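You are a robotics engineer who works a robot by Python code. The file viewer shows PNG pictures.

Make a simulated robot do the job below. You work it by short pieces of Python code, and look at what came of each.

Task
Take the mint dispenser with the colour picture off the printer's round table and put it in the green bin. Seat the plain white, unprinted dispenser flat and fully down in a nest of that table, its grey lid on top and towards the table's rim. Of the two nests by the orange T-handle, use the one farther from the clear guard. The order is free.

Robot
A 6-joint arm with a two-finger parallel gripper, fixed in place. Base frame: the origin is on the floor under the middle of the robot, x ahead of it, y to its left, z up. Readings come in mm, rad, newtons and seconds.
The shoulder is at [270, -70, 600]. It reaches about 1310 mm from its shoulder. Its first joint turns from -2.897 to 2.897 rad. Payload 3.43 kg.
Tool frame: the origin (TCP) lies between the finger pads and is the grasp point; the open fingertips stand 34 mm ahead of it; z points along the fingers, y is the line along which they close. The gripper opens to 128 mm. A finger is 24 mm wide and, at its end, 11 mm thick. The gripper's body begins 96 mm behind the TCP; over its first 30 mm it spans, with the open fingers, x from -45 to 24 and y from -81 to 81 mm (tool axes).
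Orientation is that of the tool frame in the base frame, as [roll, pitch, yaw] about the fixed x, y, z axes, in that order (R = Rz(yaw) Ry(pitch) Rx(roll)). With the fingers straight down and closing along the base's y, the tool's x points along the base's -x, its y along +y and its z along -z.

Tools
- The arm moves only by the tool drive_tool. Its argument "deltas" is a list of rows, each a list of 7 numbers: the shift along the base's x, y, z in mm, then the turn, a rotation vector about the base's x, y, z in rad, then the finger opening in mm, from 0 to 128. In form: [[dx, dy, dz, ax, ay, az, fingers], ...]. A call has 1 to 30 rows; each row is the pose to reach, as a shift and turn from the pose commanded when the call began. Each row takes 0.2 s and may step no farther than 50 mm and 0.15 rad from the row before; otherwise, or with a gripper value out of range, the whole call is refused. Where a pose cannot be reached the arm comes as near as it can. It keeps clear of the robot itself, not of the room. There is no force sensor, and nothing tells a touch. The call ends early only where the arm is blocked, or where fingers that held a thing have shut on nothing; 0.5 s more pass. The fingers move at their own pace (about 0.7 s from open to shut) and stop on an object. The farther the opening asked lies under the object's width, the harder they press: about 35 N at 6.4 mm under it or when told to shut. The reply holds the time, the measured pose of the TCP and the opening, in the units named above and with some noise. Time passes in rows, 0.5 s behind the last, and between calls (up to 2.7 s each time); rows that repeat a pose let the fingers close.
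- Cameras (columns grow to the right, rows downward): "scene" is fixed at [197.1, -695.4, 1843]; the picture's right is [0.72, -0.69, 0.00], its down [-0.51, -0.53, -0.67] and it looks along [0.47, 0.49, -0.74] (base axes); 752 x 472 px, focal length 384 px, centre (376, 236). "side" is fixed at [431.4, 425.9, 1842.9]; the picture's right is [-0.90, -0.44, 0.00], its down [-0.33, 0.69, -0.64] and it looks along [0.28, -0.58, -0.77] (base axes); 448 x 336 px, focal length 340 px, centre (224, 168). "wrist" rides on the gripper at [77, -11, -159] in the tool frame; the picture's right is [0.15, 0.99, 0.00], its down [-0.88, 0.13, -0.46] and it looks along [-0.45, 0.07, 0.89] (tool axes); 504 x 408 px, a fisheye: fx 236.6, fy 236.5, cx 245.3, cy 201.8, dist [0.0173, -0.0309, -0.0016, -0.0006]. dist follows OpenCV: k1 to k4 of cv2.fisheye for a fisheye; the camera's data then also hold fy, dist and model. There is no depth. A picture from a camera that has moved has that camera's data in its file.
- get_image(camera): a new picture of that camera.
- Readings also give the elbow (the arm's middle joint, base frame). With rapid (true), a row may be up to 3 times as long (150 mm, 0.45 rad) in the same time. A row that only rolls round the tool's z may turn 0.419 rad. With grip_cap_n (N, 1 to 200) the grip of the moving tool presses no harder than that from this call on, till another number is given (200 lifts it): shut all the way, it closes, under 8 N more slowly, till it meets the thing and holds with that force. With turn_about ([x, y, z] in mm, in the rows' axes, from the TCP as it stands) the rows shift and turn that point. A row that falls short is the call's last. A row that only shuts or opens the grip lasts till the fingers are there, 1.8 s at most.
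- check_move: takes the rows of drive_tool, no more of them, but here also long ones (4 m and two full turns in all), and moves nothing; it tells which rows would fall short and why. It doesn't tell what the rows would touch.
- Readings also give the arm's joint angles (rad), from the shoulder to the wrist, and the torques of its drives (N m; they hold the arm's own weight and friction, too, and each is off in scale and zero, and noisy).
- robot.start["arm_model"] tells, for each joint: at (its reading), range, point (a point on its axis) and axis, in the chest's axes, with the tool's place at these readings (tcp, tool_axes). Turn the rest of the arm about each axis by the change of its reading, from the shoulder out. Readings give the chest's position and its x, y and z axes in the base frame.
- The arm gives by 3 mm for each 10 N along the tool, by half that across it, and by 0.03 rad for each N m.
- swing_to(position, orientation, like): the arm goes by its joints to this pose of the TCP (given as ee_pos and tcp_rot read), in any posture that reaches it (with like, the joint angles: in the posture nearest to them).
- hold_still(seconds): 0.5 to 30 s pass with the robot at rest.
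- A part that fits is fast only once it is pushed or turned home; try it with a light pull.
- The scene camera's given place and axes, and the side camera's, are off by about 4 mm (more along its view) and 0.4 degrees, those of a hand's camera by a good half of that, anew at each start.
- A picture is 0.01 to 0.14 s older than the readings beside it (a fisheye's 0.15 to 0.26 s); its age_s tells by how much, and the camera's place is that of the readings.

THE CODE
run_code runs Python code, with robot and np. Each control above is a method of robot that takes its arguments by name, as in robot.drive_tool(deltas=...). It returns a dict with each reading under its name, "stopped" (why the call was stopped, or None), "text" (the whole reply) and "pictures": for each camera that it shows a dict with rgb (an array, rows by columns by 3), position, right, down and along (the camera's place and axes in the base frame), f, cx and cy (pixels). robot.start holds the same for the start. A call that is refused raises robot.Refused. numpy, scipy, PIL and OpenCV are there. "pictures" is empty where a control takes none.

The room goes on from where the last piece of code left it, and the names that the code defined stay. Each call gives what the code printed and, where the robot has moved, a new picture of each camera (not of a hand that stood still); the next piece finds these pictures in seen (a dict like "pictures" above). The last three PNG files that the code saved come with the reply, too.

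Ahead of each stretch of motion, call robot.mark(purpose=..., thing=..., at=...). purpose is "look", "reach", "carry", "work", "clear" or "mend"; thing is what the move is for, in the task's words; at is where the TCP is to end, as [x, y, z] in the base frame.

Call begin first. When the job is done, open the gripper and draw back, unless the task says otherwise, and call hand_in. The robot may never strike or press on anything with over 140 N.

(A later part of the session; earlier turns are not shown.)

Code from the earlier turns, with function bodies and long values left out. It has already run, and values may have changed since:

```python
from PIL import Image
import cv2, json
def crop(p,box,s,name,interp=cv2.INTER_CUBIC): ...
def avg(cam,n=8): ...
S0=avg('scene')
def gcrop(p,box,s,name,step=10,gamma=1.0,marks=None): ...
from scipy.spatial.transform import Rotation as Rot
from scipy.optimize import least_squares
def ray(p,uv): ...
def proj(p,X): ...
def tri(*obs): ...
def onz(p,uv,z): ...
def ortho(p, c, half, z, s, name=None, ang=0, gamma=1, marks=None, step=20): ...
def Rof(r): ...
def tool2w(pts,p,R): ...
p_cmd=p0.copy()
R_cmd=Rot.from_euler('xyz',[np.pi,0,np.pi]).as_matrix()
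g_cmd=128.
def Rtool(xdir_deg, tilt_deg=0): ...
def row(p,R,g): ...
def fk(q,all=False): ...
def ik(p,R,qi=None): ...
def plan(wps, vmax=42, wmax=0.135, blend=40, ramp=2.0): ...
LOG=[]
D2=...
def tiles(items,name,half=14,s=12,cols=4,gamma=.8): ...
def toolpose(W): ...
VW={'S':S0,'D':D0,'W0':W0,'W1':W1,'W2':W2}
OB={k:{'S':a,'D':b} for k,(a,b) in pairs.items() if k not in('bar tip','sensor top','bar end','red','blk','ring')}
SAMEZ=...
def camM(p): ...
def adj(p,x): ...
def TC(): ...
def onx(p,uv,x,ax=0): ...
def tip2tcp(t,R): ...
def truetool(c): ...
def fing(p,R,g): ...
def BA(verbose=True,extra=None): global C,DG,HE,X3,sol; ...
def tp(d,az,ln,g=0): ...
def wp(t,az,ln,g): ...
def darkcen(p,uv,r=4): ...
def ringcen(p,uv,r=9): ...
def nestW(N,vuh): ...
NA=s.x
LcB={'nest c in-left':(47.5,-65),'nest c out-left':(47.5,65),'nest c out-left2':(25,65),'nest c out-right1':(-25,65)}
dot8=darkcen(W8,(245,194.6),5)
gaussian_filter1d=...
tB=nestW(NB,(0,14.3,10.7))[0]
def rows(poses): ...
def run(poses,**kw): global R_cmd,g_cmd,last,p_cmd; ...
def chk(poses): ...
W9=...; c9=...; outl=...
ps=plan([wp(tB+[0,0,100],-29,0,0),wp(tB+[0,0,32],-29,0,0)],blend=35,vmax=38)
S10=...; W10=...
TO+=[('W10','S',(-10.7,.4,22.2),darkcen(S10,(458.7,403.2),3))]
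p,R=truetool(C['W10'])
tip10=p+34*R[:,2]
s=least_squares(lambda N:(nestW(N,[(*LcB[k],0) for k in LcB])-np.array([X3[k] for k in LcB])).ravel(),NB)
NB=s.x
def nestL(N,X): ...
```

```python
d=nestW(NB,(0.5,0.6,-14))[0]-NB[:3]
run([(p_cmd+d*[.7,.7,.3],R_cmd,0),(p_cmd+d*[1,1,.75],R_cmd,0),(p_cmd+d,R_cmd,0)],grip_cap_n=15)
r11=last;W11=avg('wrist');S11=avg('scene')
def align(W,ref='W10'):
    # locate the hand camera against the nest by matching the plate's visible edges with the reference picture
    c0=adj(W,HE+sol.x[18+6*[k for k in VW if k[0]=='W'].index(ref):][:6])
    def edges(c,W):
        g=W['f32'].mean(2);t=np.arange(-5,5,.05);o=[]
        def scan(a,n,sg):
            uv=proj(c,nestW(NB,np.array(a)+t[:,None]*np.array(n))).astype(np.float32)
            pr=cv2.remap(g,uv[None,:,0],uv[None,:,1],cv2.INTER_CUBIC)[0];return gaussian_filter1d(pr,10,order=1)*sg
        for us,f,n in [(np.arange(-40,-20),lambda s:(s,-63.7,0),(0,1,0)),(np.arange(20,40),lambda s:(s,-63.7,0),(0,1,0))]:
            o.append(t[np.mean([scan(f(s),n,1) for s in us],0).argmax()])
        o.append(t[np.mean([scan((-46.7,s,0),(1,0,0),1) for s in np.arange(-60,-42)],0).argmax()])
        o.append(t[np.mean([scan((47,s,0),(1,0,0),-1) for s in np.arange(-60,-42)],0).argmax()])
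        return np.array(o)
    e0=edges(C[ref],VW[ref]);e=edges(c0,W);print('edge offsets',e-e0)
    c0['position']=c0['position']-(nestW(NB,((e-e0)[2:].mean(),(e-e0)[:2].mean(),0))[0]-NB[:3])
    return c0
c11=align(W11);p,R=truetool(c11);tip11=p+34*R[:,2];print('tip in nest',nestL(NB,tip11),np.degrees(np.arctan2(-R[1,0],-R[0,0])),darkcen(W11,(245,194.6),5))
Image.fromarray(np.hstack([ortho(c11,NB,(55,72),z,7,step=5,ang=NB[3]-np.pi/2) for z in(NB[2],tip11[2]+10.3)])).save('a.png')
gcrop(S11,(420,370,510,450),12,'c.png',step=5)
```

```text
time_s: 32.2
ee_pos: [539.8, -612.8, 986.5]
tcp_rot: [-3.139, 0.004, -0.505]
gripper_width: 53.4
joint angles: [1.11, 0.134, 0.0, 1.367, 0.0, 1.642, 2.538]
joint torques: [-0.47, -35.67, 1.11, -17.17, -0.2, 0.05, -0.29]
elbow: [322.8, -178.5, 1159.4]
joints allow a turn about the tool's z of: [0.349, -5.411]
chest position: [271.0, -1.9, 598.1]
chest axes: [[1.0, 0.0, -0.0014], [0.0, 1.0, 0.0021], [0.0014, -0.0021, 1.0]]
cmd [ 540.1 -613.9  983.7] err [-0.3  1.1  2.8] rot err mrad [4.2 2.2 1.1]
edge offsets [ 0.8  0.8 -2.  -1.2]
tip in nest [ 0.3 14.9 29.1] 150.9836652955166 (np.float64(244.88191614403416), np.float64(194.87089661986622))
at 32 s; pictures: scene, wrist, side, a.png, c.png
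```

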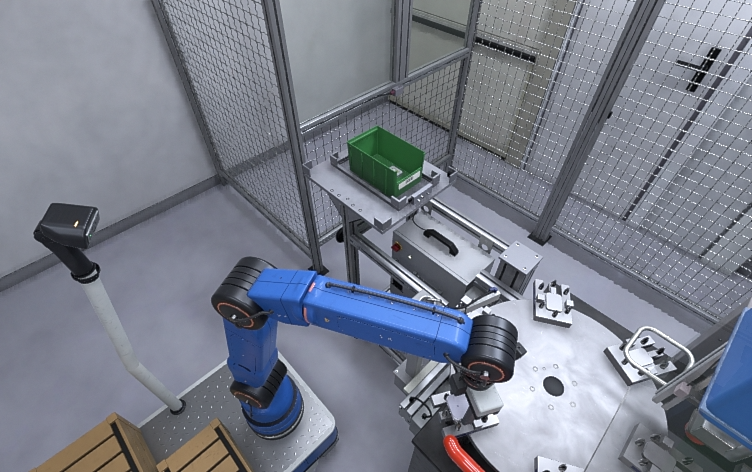

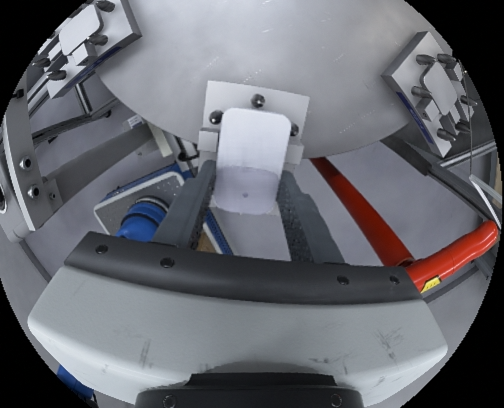

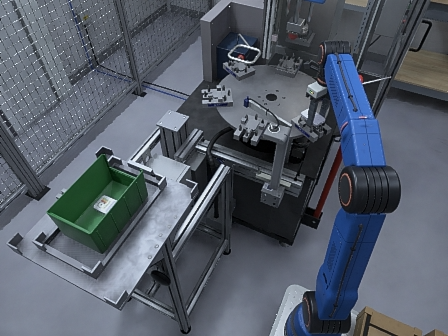

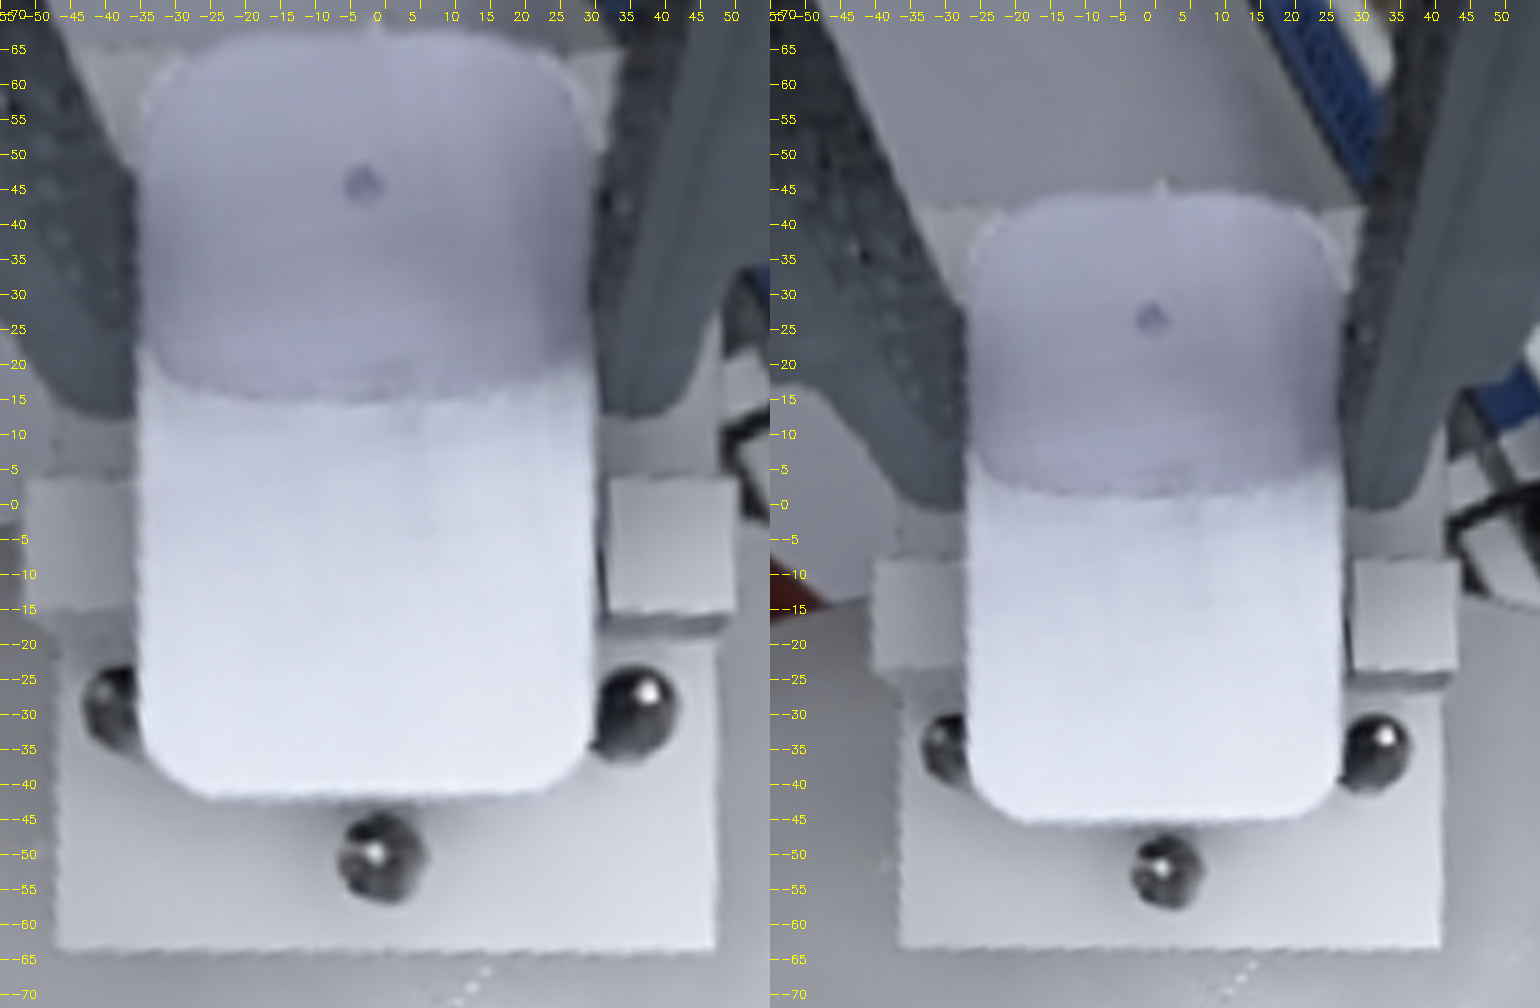

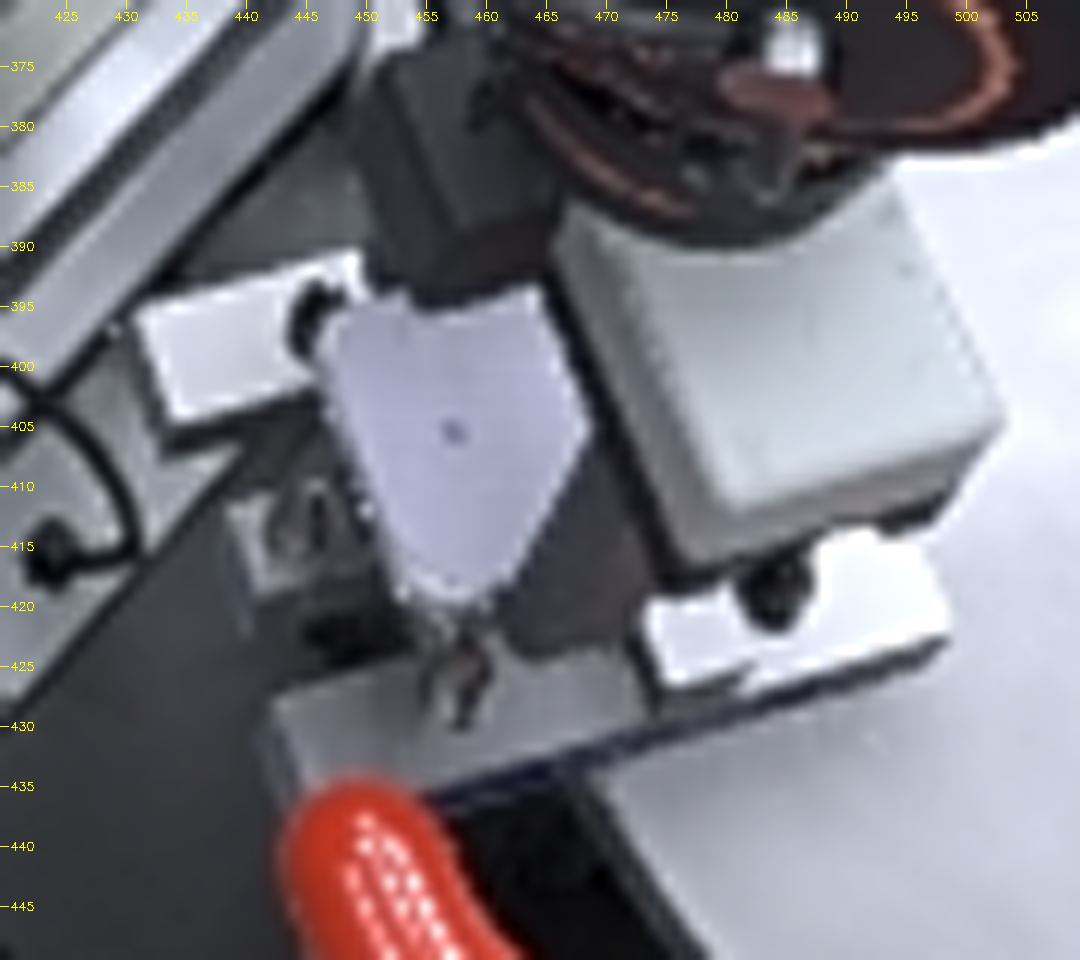

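```python
d=nestW(NB,(-0.1,-0.6,-20))[0]-NB[:3]
run([(p_cmd+d*[a,a,b],R_cmd,0) for a,b in((.5,.18),(1,.45),(1,.7),(1,.88),(1,1))])
r12=last;W12=avg('wrist');S12=avg('scene');D12=avg('side')
c12=align(W12);p,R=truetool(c12);tip12=p+34*R[:,2];print('tip in nest',nestL(NB,tip12),np.degrees(np.arctan2(-R[1,0],-R[0,0])),darkcen(W12,(245,194.6),5),toolpose(W12)[0]-p_cmd)
Image.fromarray(np.hstack([ortho(c12,NB,(55,72),z,7,step=5,ang=NB[3]-np.pi/2) for z in(NB[2],tip12[2]+10.3)])).save('a.png')
gcrop(S12,(420,370,510,450),12,'c.png',step=5)
```

```text
time_s: 33.3
ee_pos: [540.0, -612.7, 968.4]
tcp_rot: [3.14, 0.003, -0.505]
gripper_width: 53.4
joint angles: [1.108, 0.127, 0.0, 1.412, -0.002, 1.6, 2.539]
joint torques: [0.35, -30.07, 1.3, -13.68, -0.24, -0.37, -0.19]
elbow: [321.8, -175.7, 1162.0]
joints allow a turn about the tool's z of: [0.349, -5.411]
chest position: [270.9, -1.7, 598.2]
chest axes: [[1.0, 0.0, -0.0012], [0.0, 1.0, 0.0017], [0.0012, -0.0017, 1.0]]
cmd [ 540.6 -614.3  963.7] err [-0.6  1.6  4.7] rot err mrad [0.1 3.4 1.1]
edge offsets [-0.1  0.  -2.2 -1.3]
tip in nest [ 0.4 14.7 11.6] 150.96666292582145 (np.float64(244.8614655902601), np.float64(194.90237217090146)) [-1.5  3.2  4.9]
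at 33 s; pictures: scene, wrist, side, a.png, c.png
```

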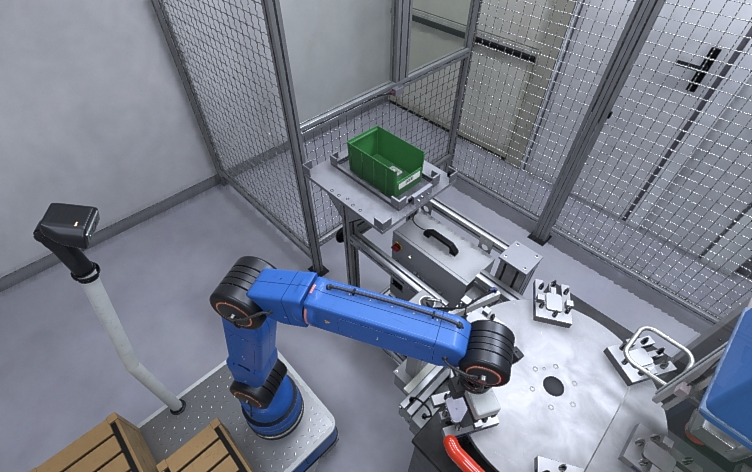

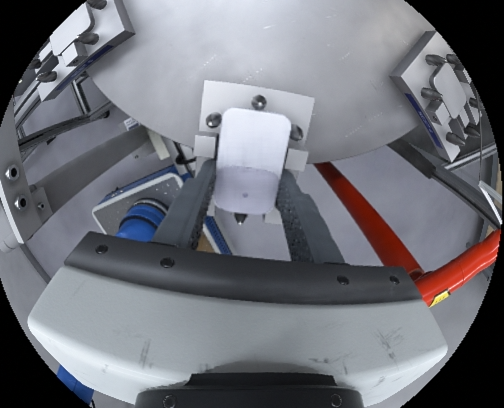

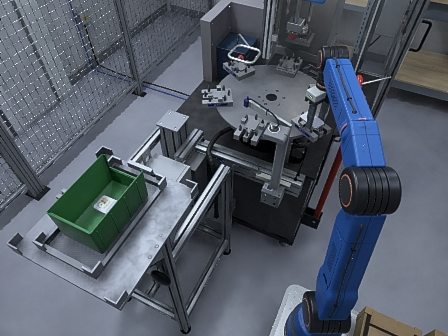

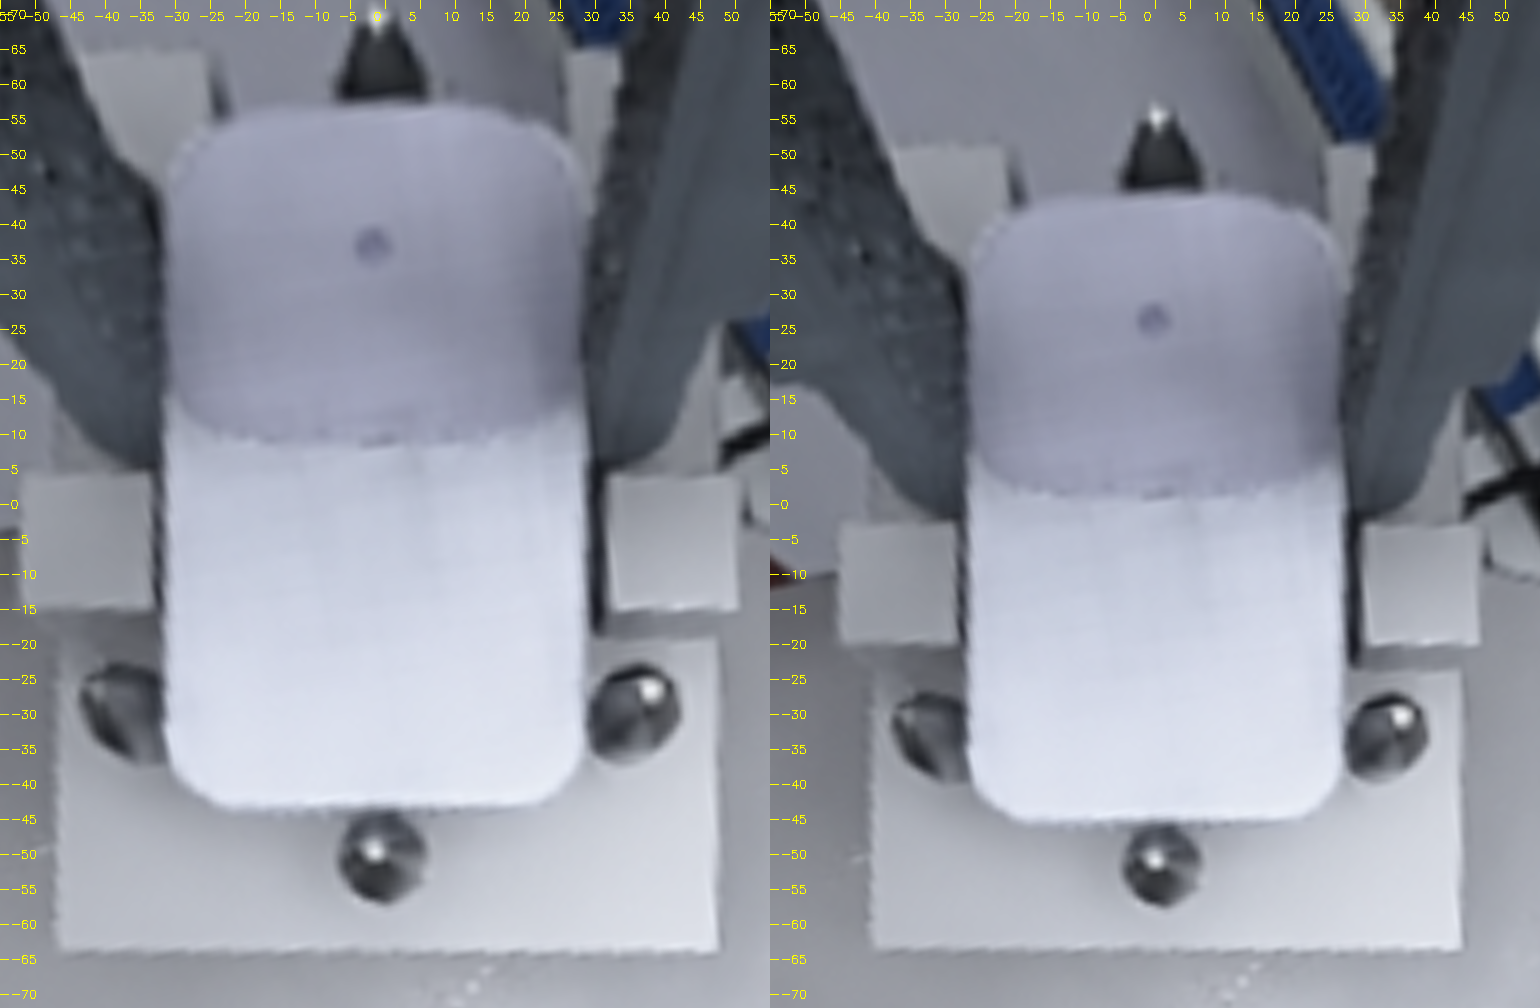

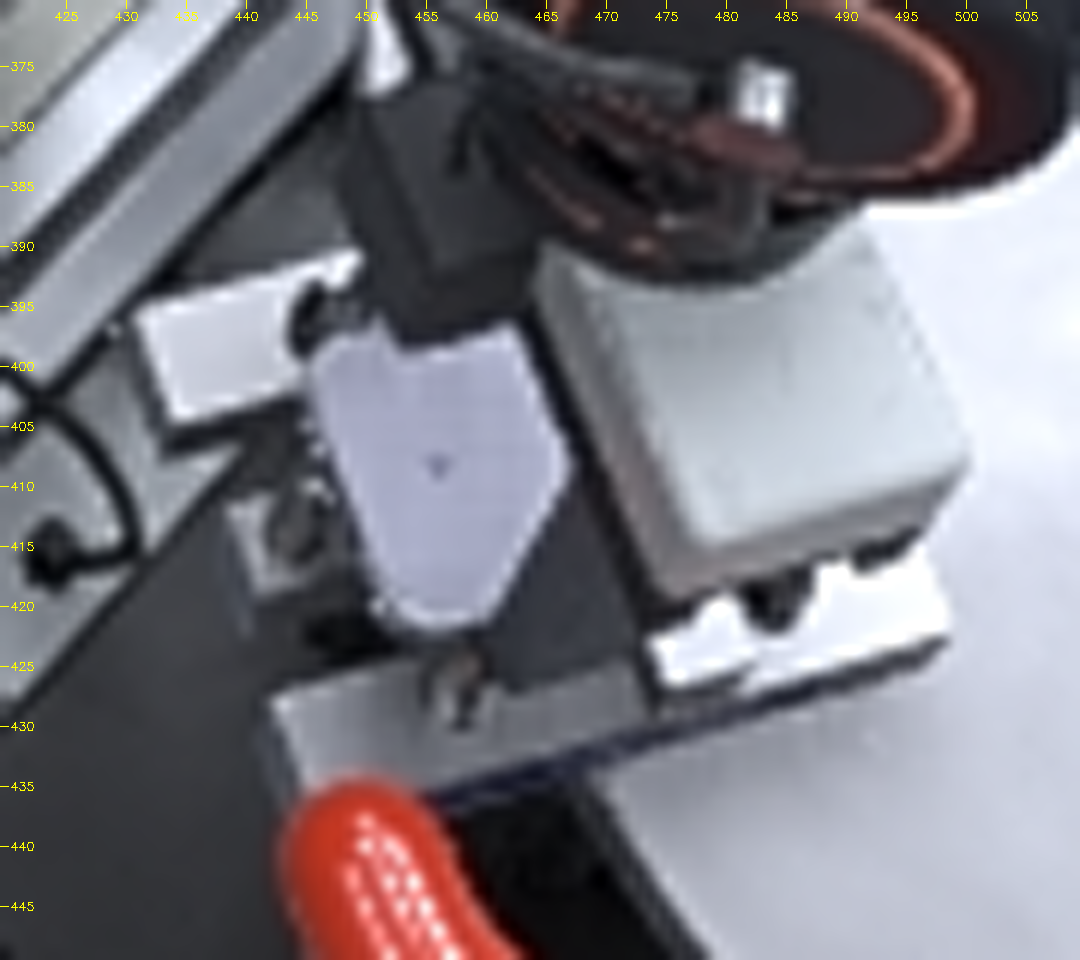

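```python
pe=p_cmd+[2,0,135]
robot.mark(purpose='clear',thing='plain white dispenser',at=[float(v) for v in pe])
du=nestW(NB,(0,-1.2,0))[0]-NB[:3]
ps=[(p_cmd,R_cmd,66)]+[(p_cmd+du+[0,0,h],R_cmd,66) for h in(6,20,45,80,112,130)]+[(pe,R_cmd,66)]
if chk(ps):
    run(ps)
    r13=last;W13=avg('wrist');S13=avg('scene');D13=avg('side')
    gcrop(W13,(200,80,310,190),10,'a.png',step=5)
    gcrop(S13,(420,370,510,450),12,'b.png',step=5)
    gcrop(D13,(280,90,345,150),16,'c.png',step=5,gamma=.8)
```

```text
8 every row is in reach
time_s: 35.9
ee_pos: [542.3, -613.6, 1101.5]
tcp_rot: [3.14, 0.003, -0.505]
gripper_width: 66.3
joint angles: [1.107, 0.202, 0.0, 1.03, -0.003, 1.908, 2.541]
joint torques: [-0.3, -36.74, 2.2, -14.57, -0.22, 0.16, -0.25]
elbow: [341.3, -211.4, 1152.1]
joints allow a turn about the tool's z of: [0.349, -5.411]
chest position: [271.0, -2.0, 598.1]
chest axes: [[1.0, 0.0, -0.0014], [0.0, 1.0, 0.0022], [0.0014, -0.0022, 1.0]]
cmd [ 542.6 -614.3 1098.7] err [-0.3  0.7  2.8] rot err mrad [0.1 3.4 1.1]
at 36 s; pictures: scene, wrist, side, a.png, b.png, c.png
```

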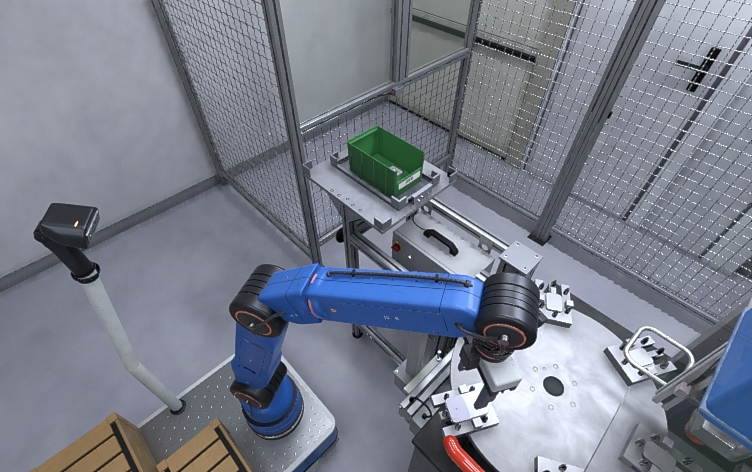

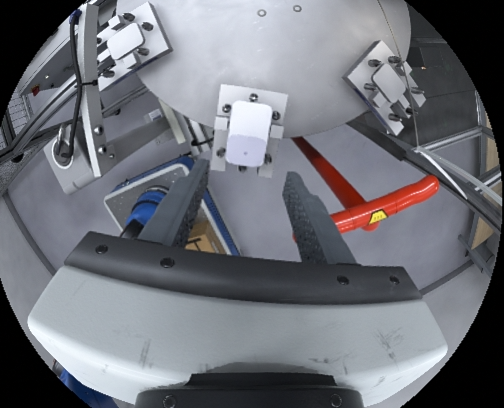

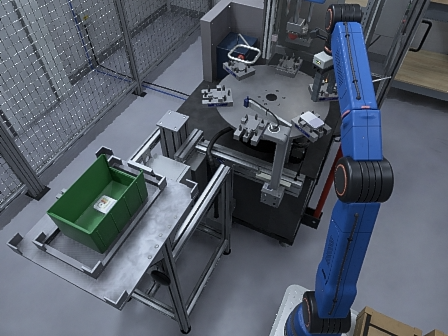

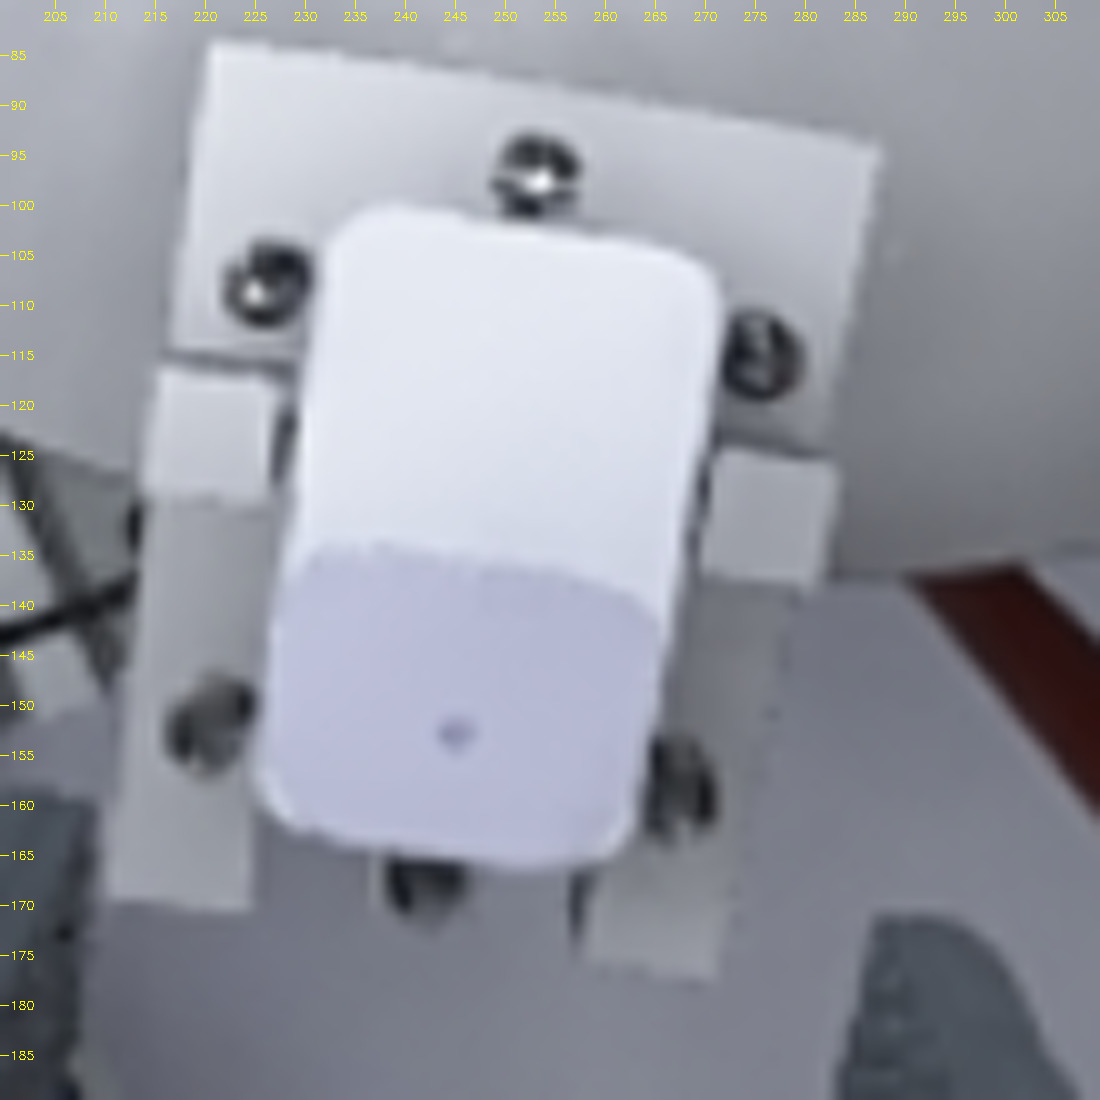

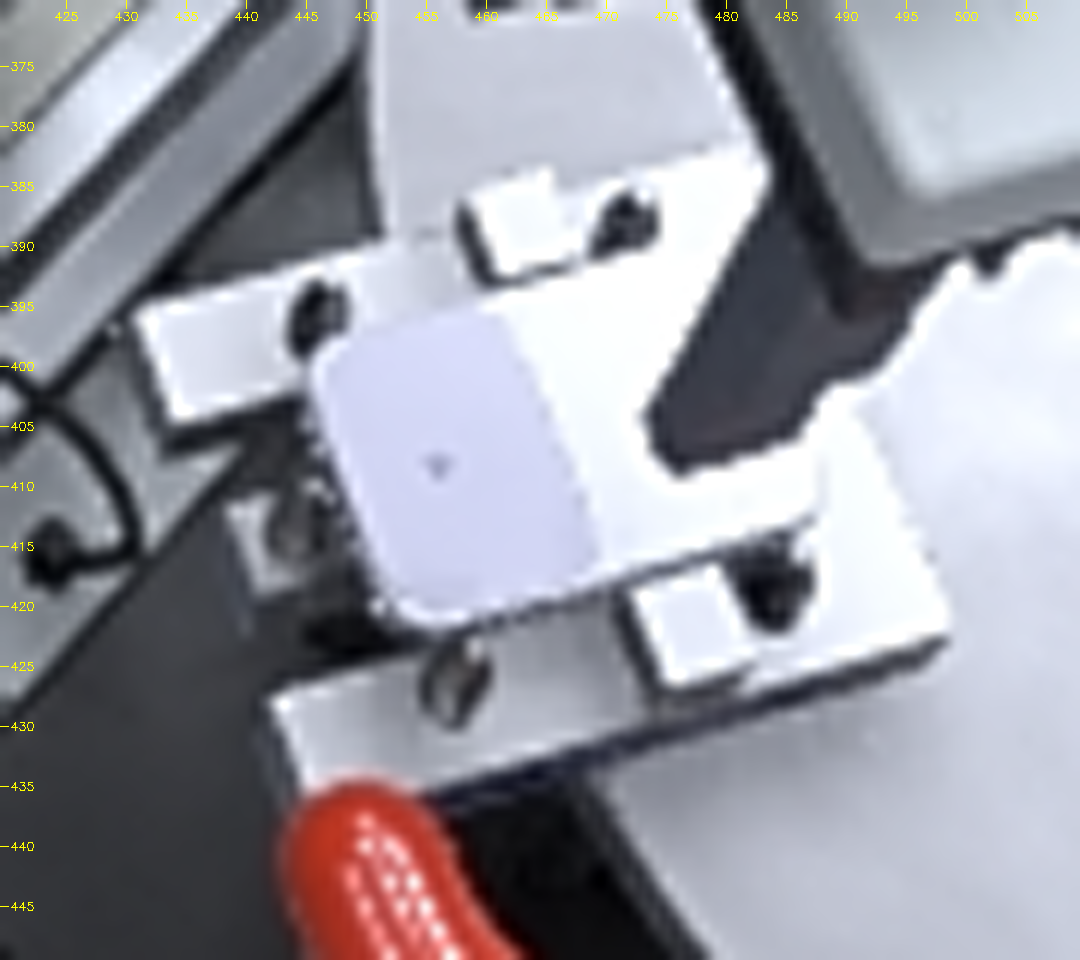

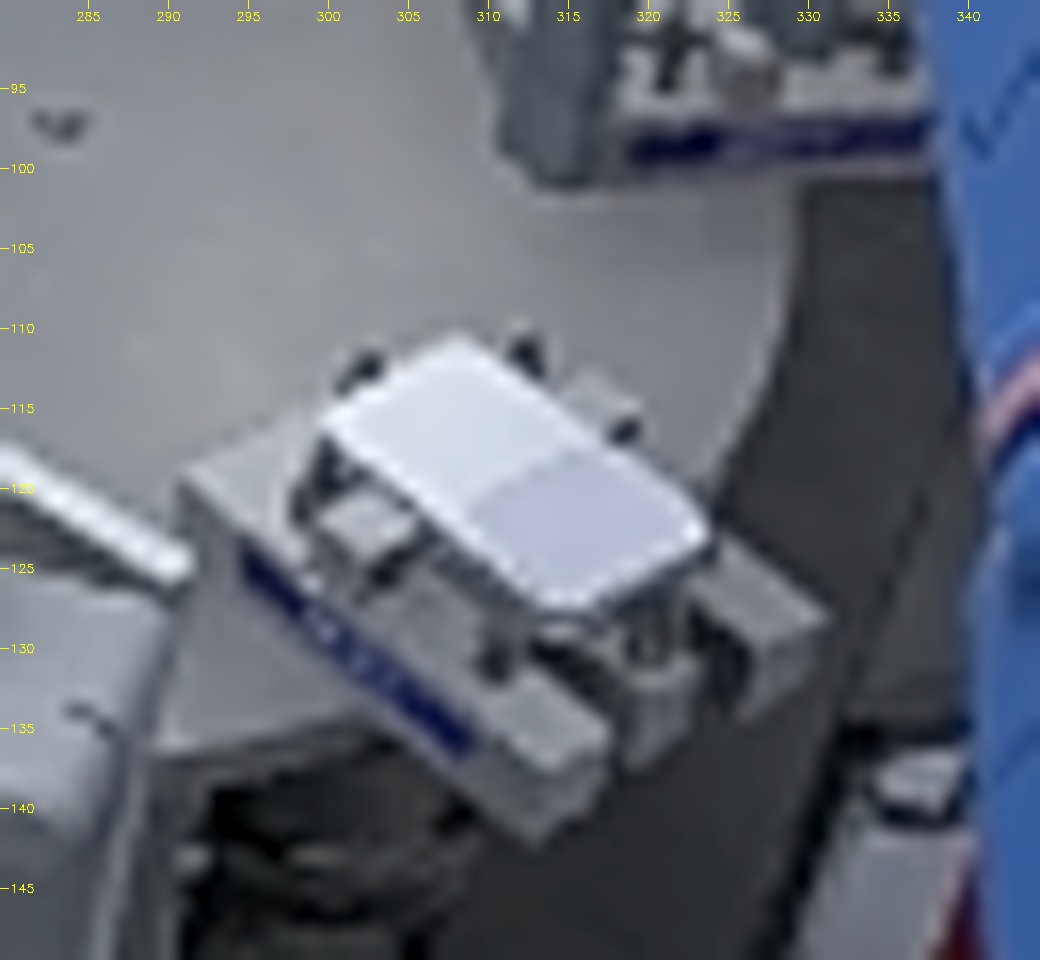

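```python
c13=align(W13)
X,e=tri((c13,darkcen(W13,(245,152.7),4)),(C['S'],darkcen(S13,(456,408.2),3)));print('dot in nest',nestL(NB,X),e,'printed daisy h',X3['daisy'][2]-X3['A oL'][2])
print('scene dot before/after release',darkcen(S12,(456,408.2),3),darkcen(S13,(456,408.2),3))
def rr(h,a=26.5,b=44.3,r=10):
    o=[]
    for cx,cy,a0 in((a-r,b-r,0),(r-a,b-r,90),(r-a,r-b,180),(a-r,r-b,270)):
        for t in np.radians(a0+np.arange(0,91,15)): o.append((cx+r*np.cos(t),cy+r*np.sin(t)-.4,h))
    return o+o[:1]
gcrop(D13,(285,100,335,145),14,'a.png',step=5,marks=[proj(C['D'],nestW(NB,rr(21)))])
gcrop(D2,(225,103,275,148),14,'b.png',step=5,marks=[proj(C['D'],nestW(NA+[.5,1.2,.6,0],rr(21)))])
Image.fromarray(np.hstack([np.array(Image.open('a.png')),np.array(Image.open('b.png'))])).save('a.png')
gcrop(D13,(35,140,165,265),7,'b.png')
Image.fromarray(np.clip(np.abs(S13['f32']-S0['f32'])*3,0,255).astype(np.uint8)).resize((1504,944)).save('c.png')
```

```text
edge offsets [ 0.6  0.6 -0.3  0. ]
dot in nest [-0.6 24.8 23.5] [ 0.2 -0.1 -0.1 -0.1] printed daisy h 21.811497993899366
scene dot before/after release (np.float64(456.08578135573345), np.float64(408.35091063227327)) (np.float64(456.0378293010841), np.float64(408.36236201745277))
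at 36 s; pictures: a.png, b.png, c.png
```

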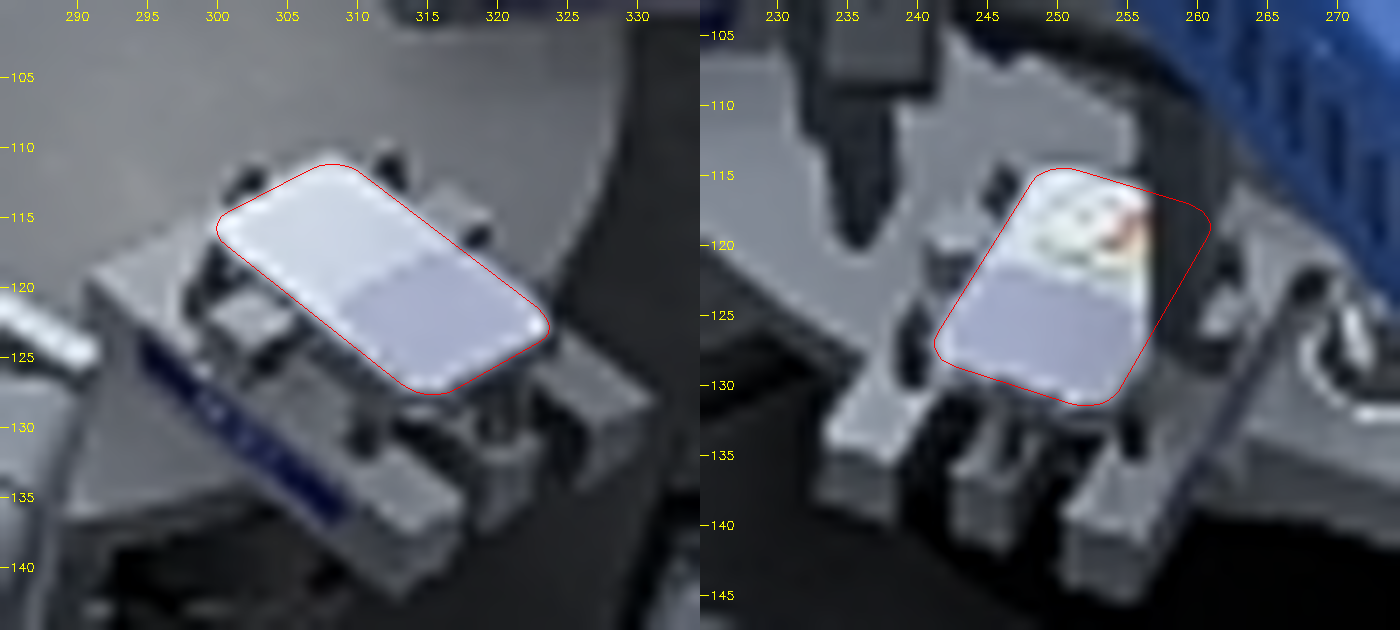

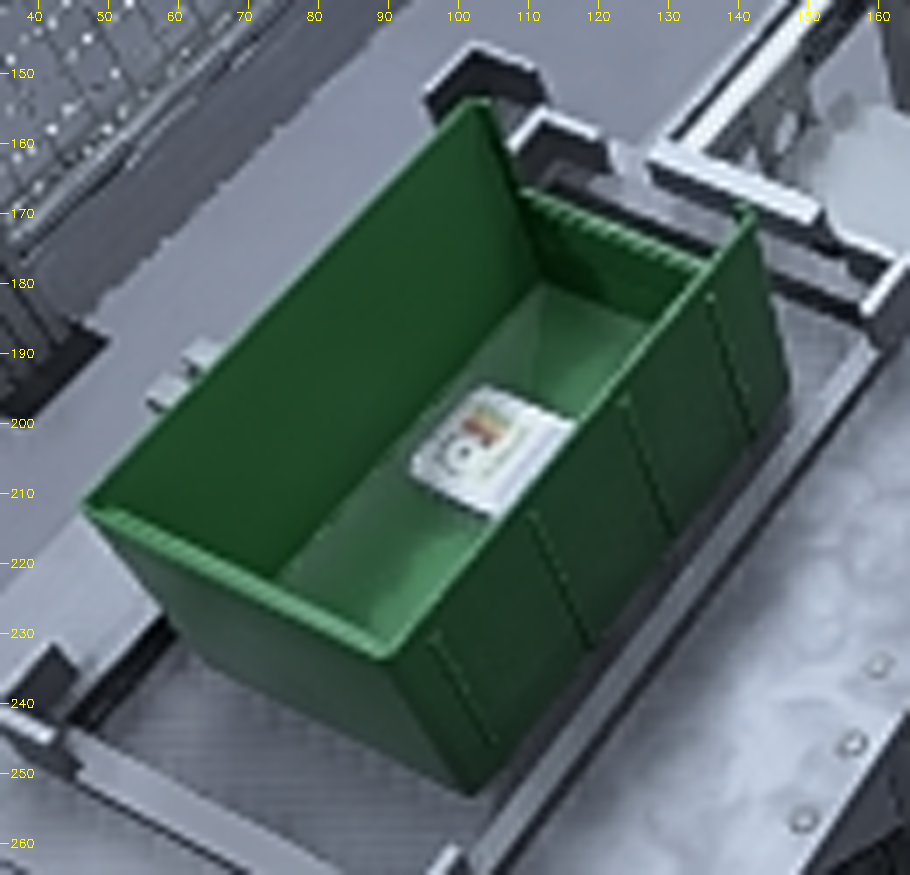

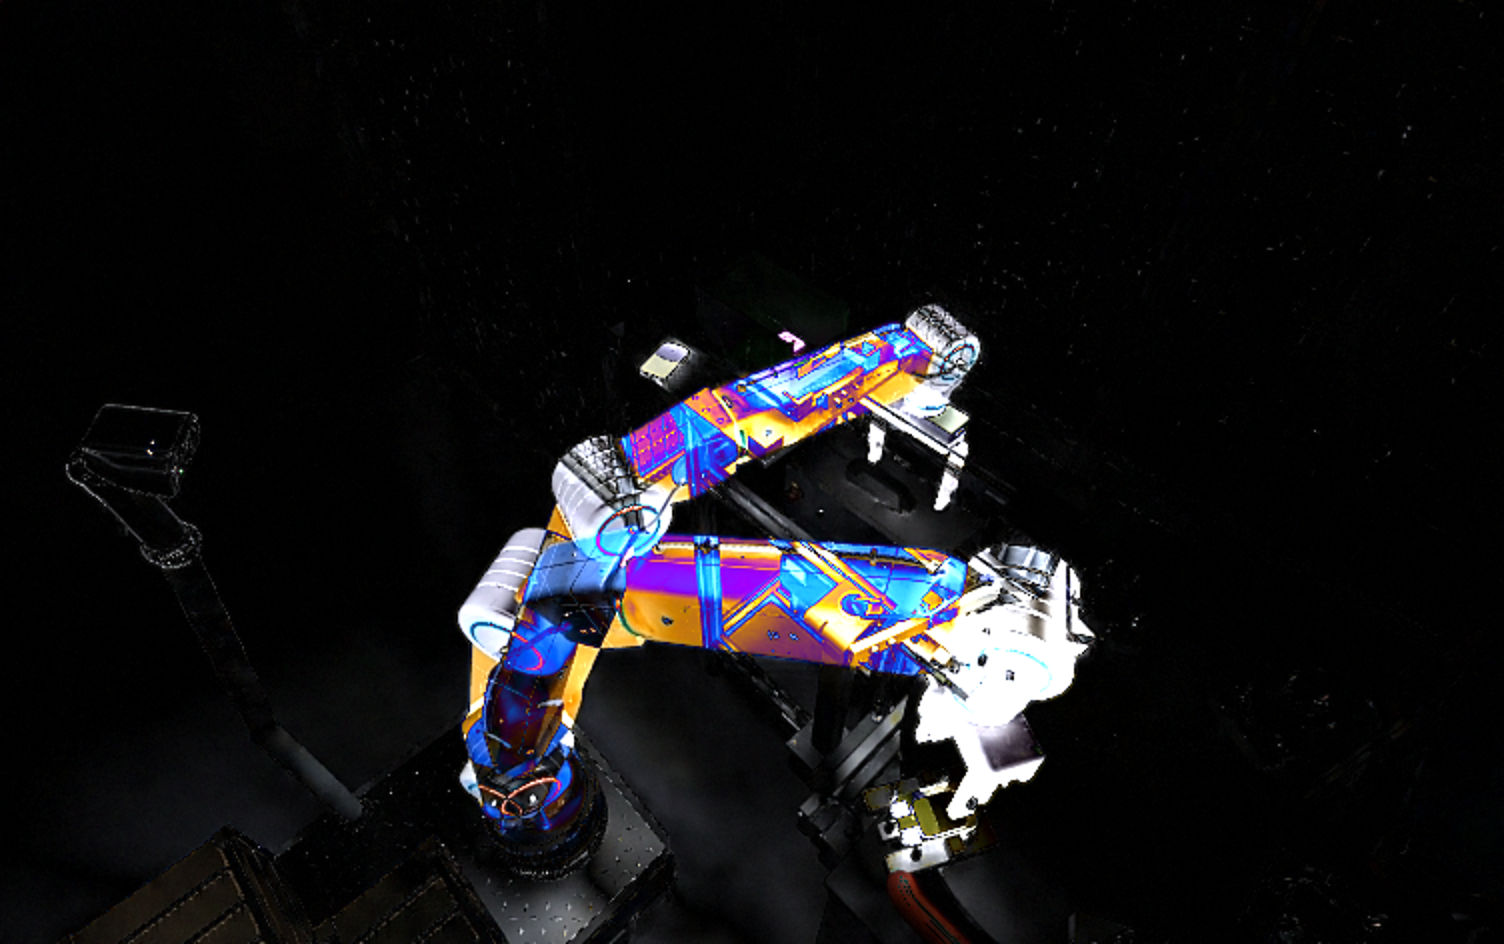

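Request:
hand_in()

```text
Handed in.
```

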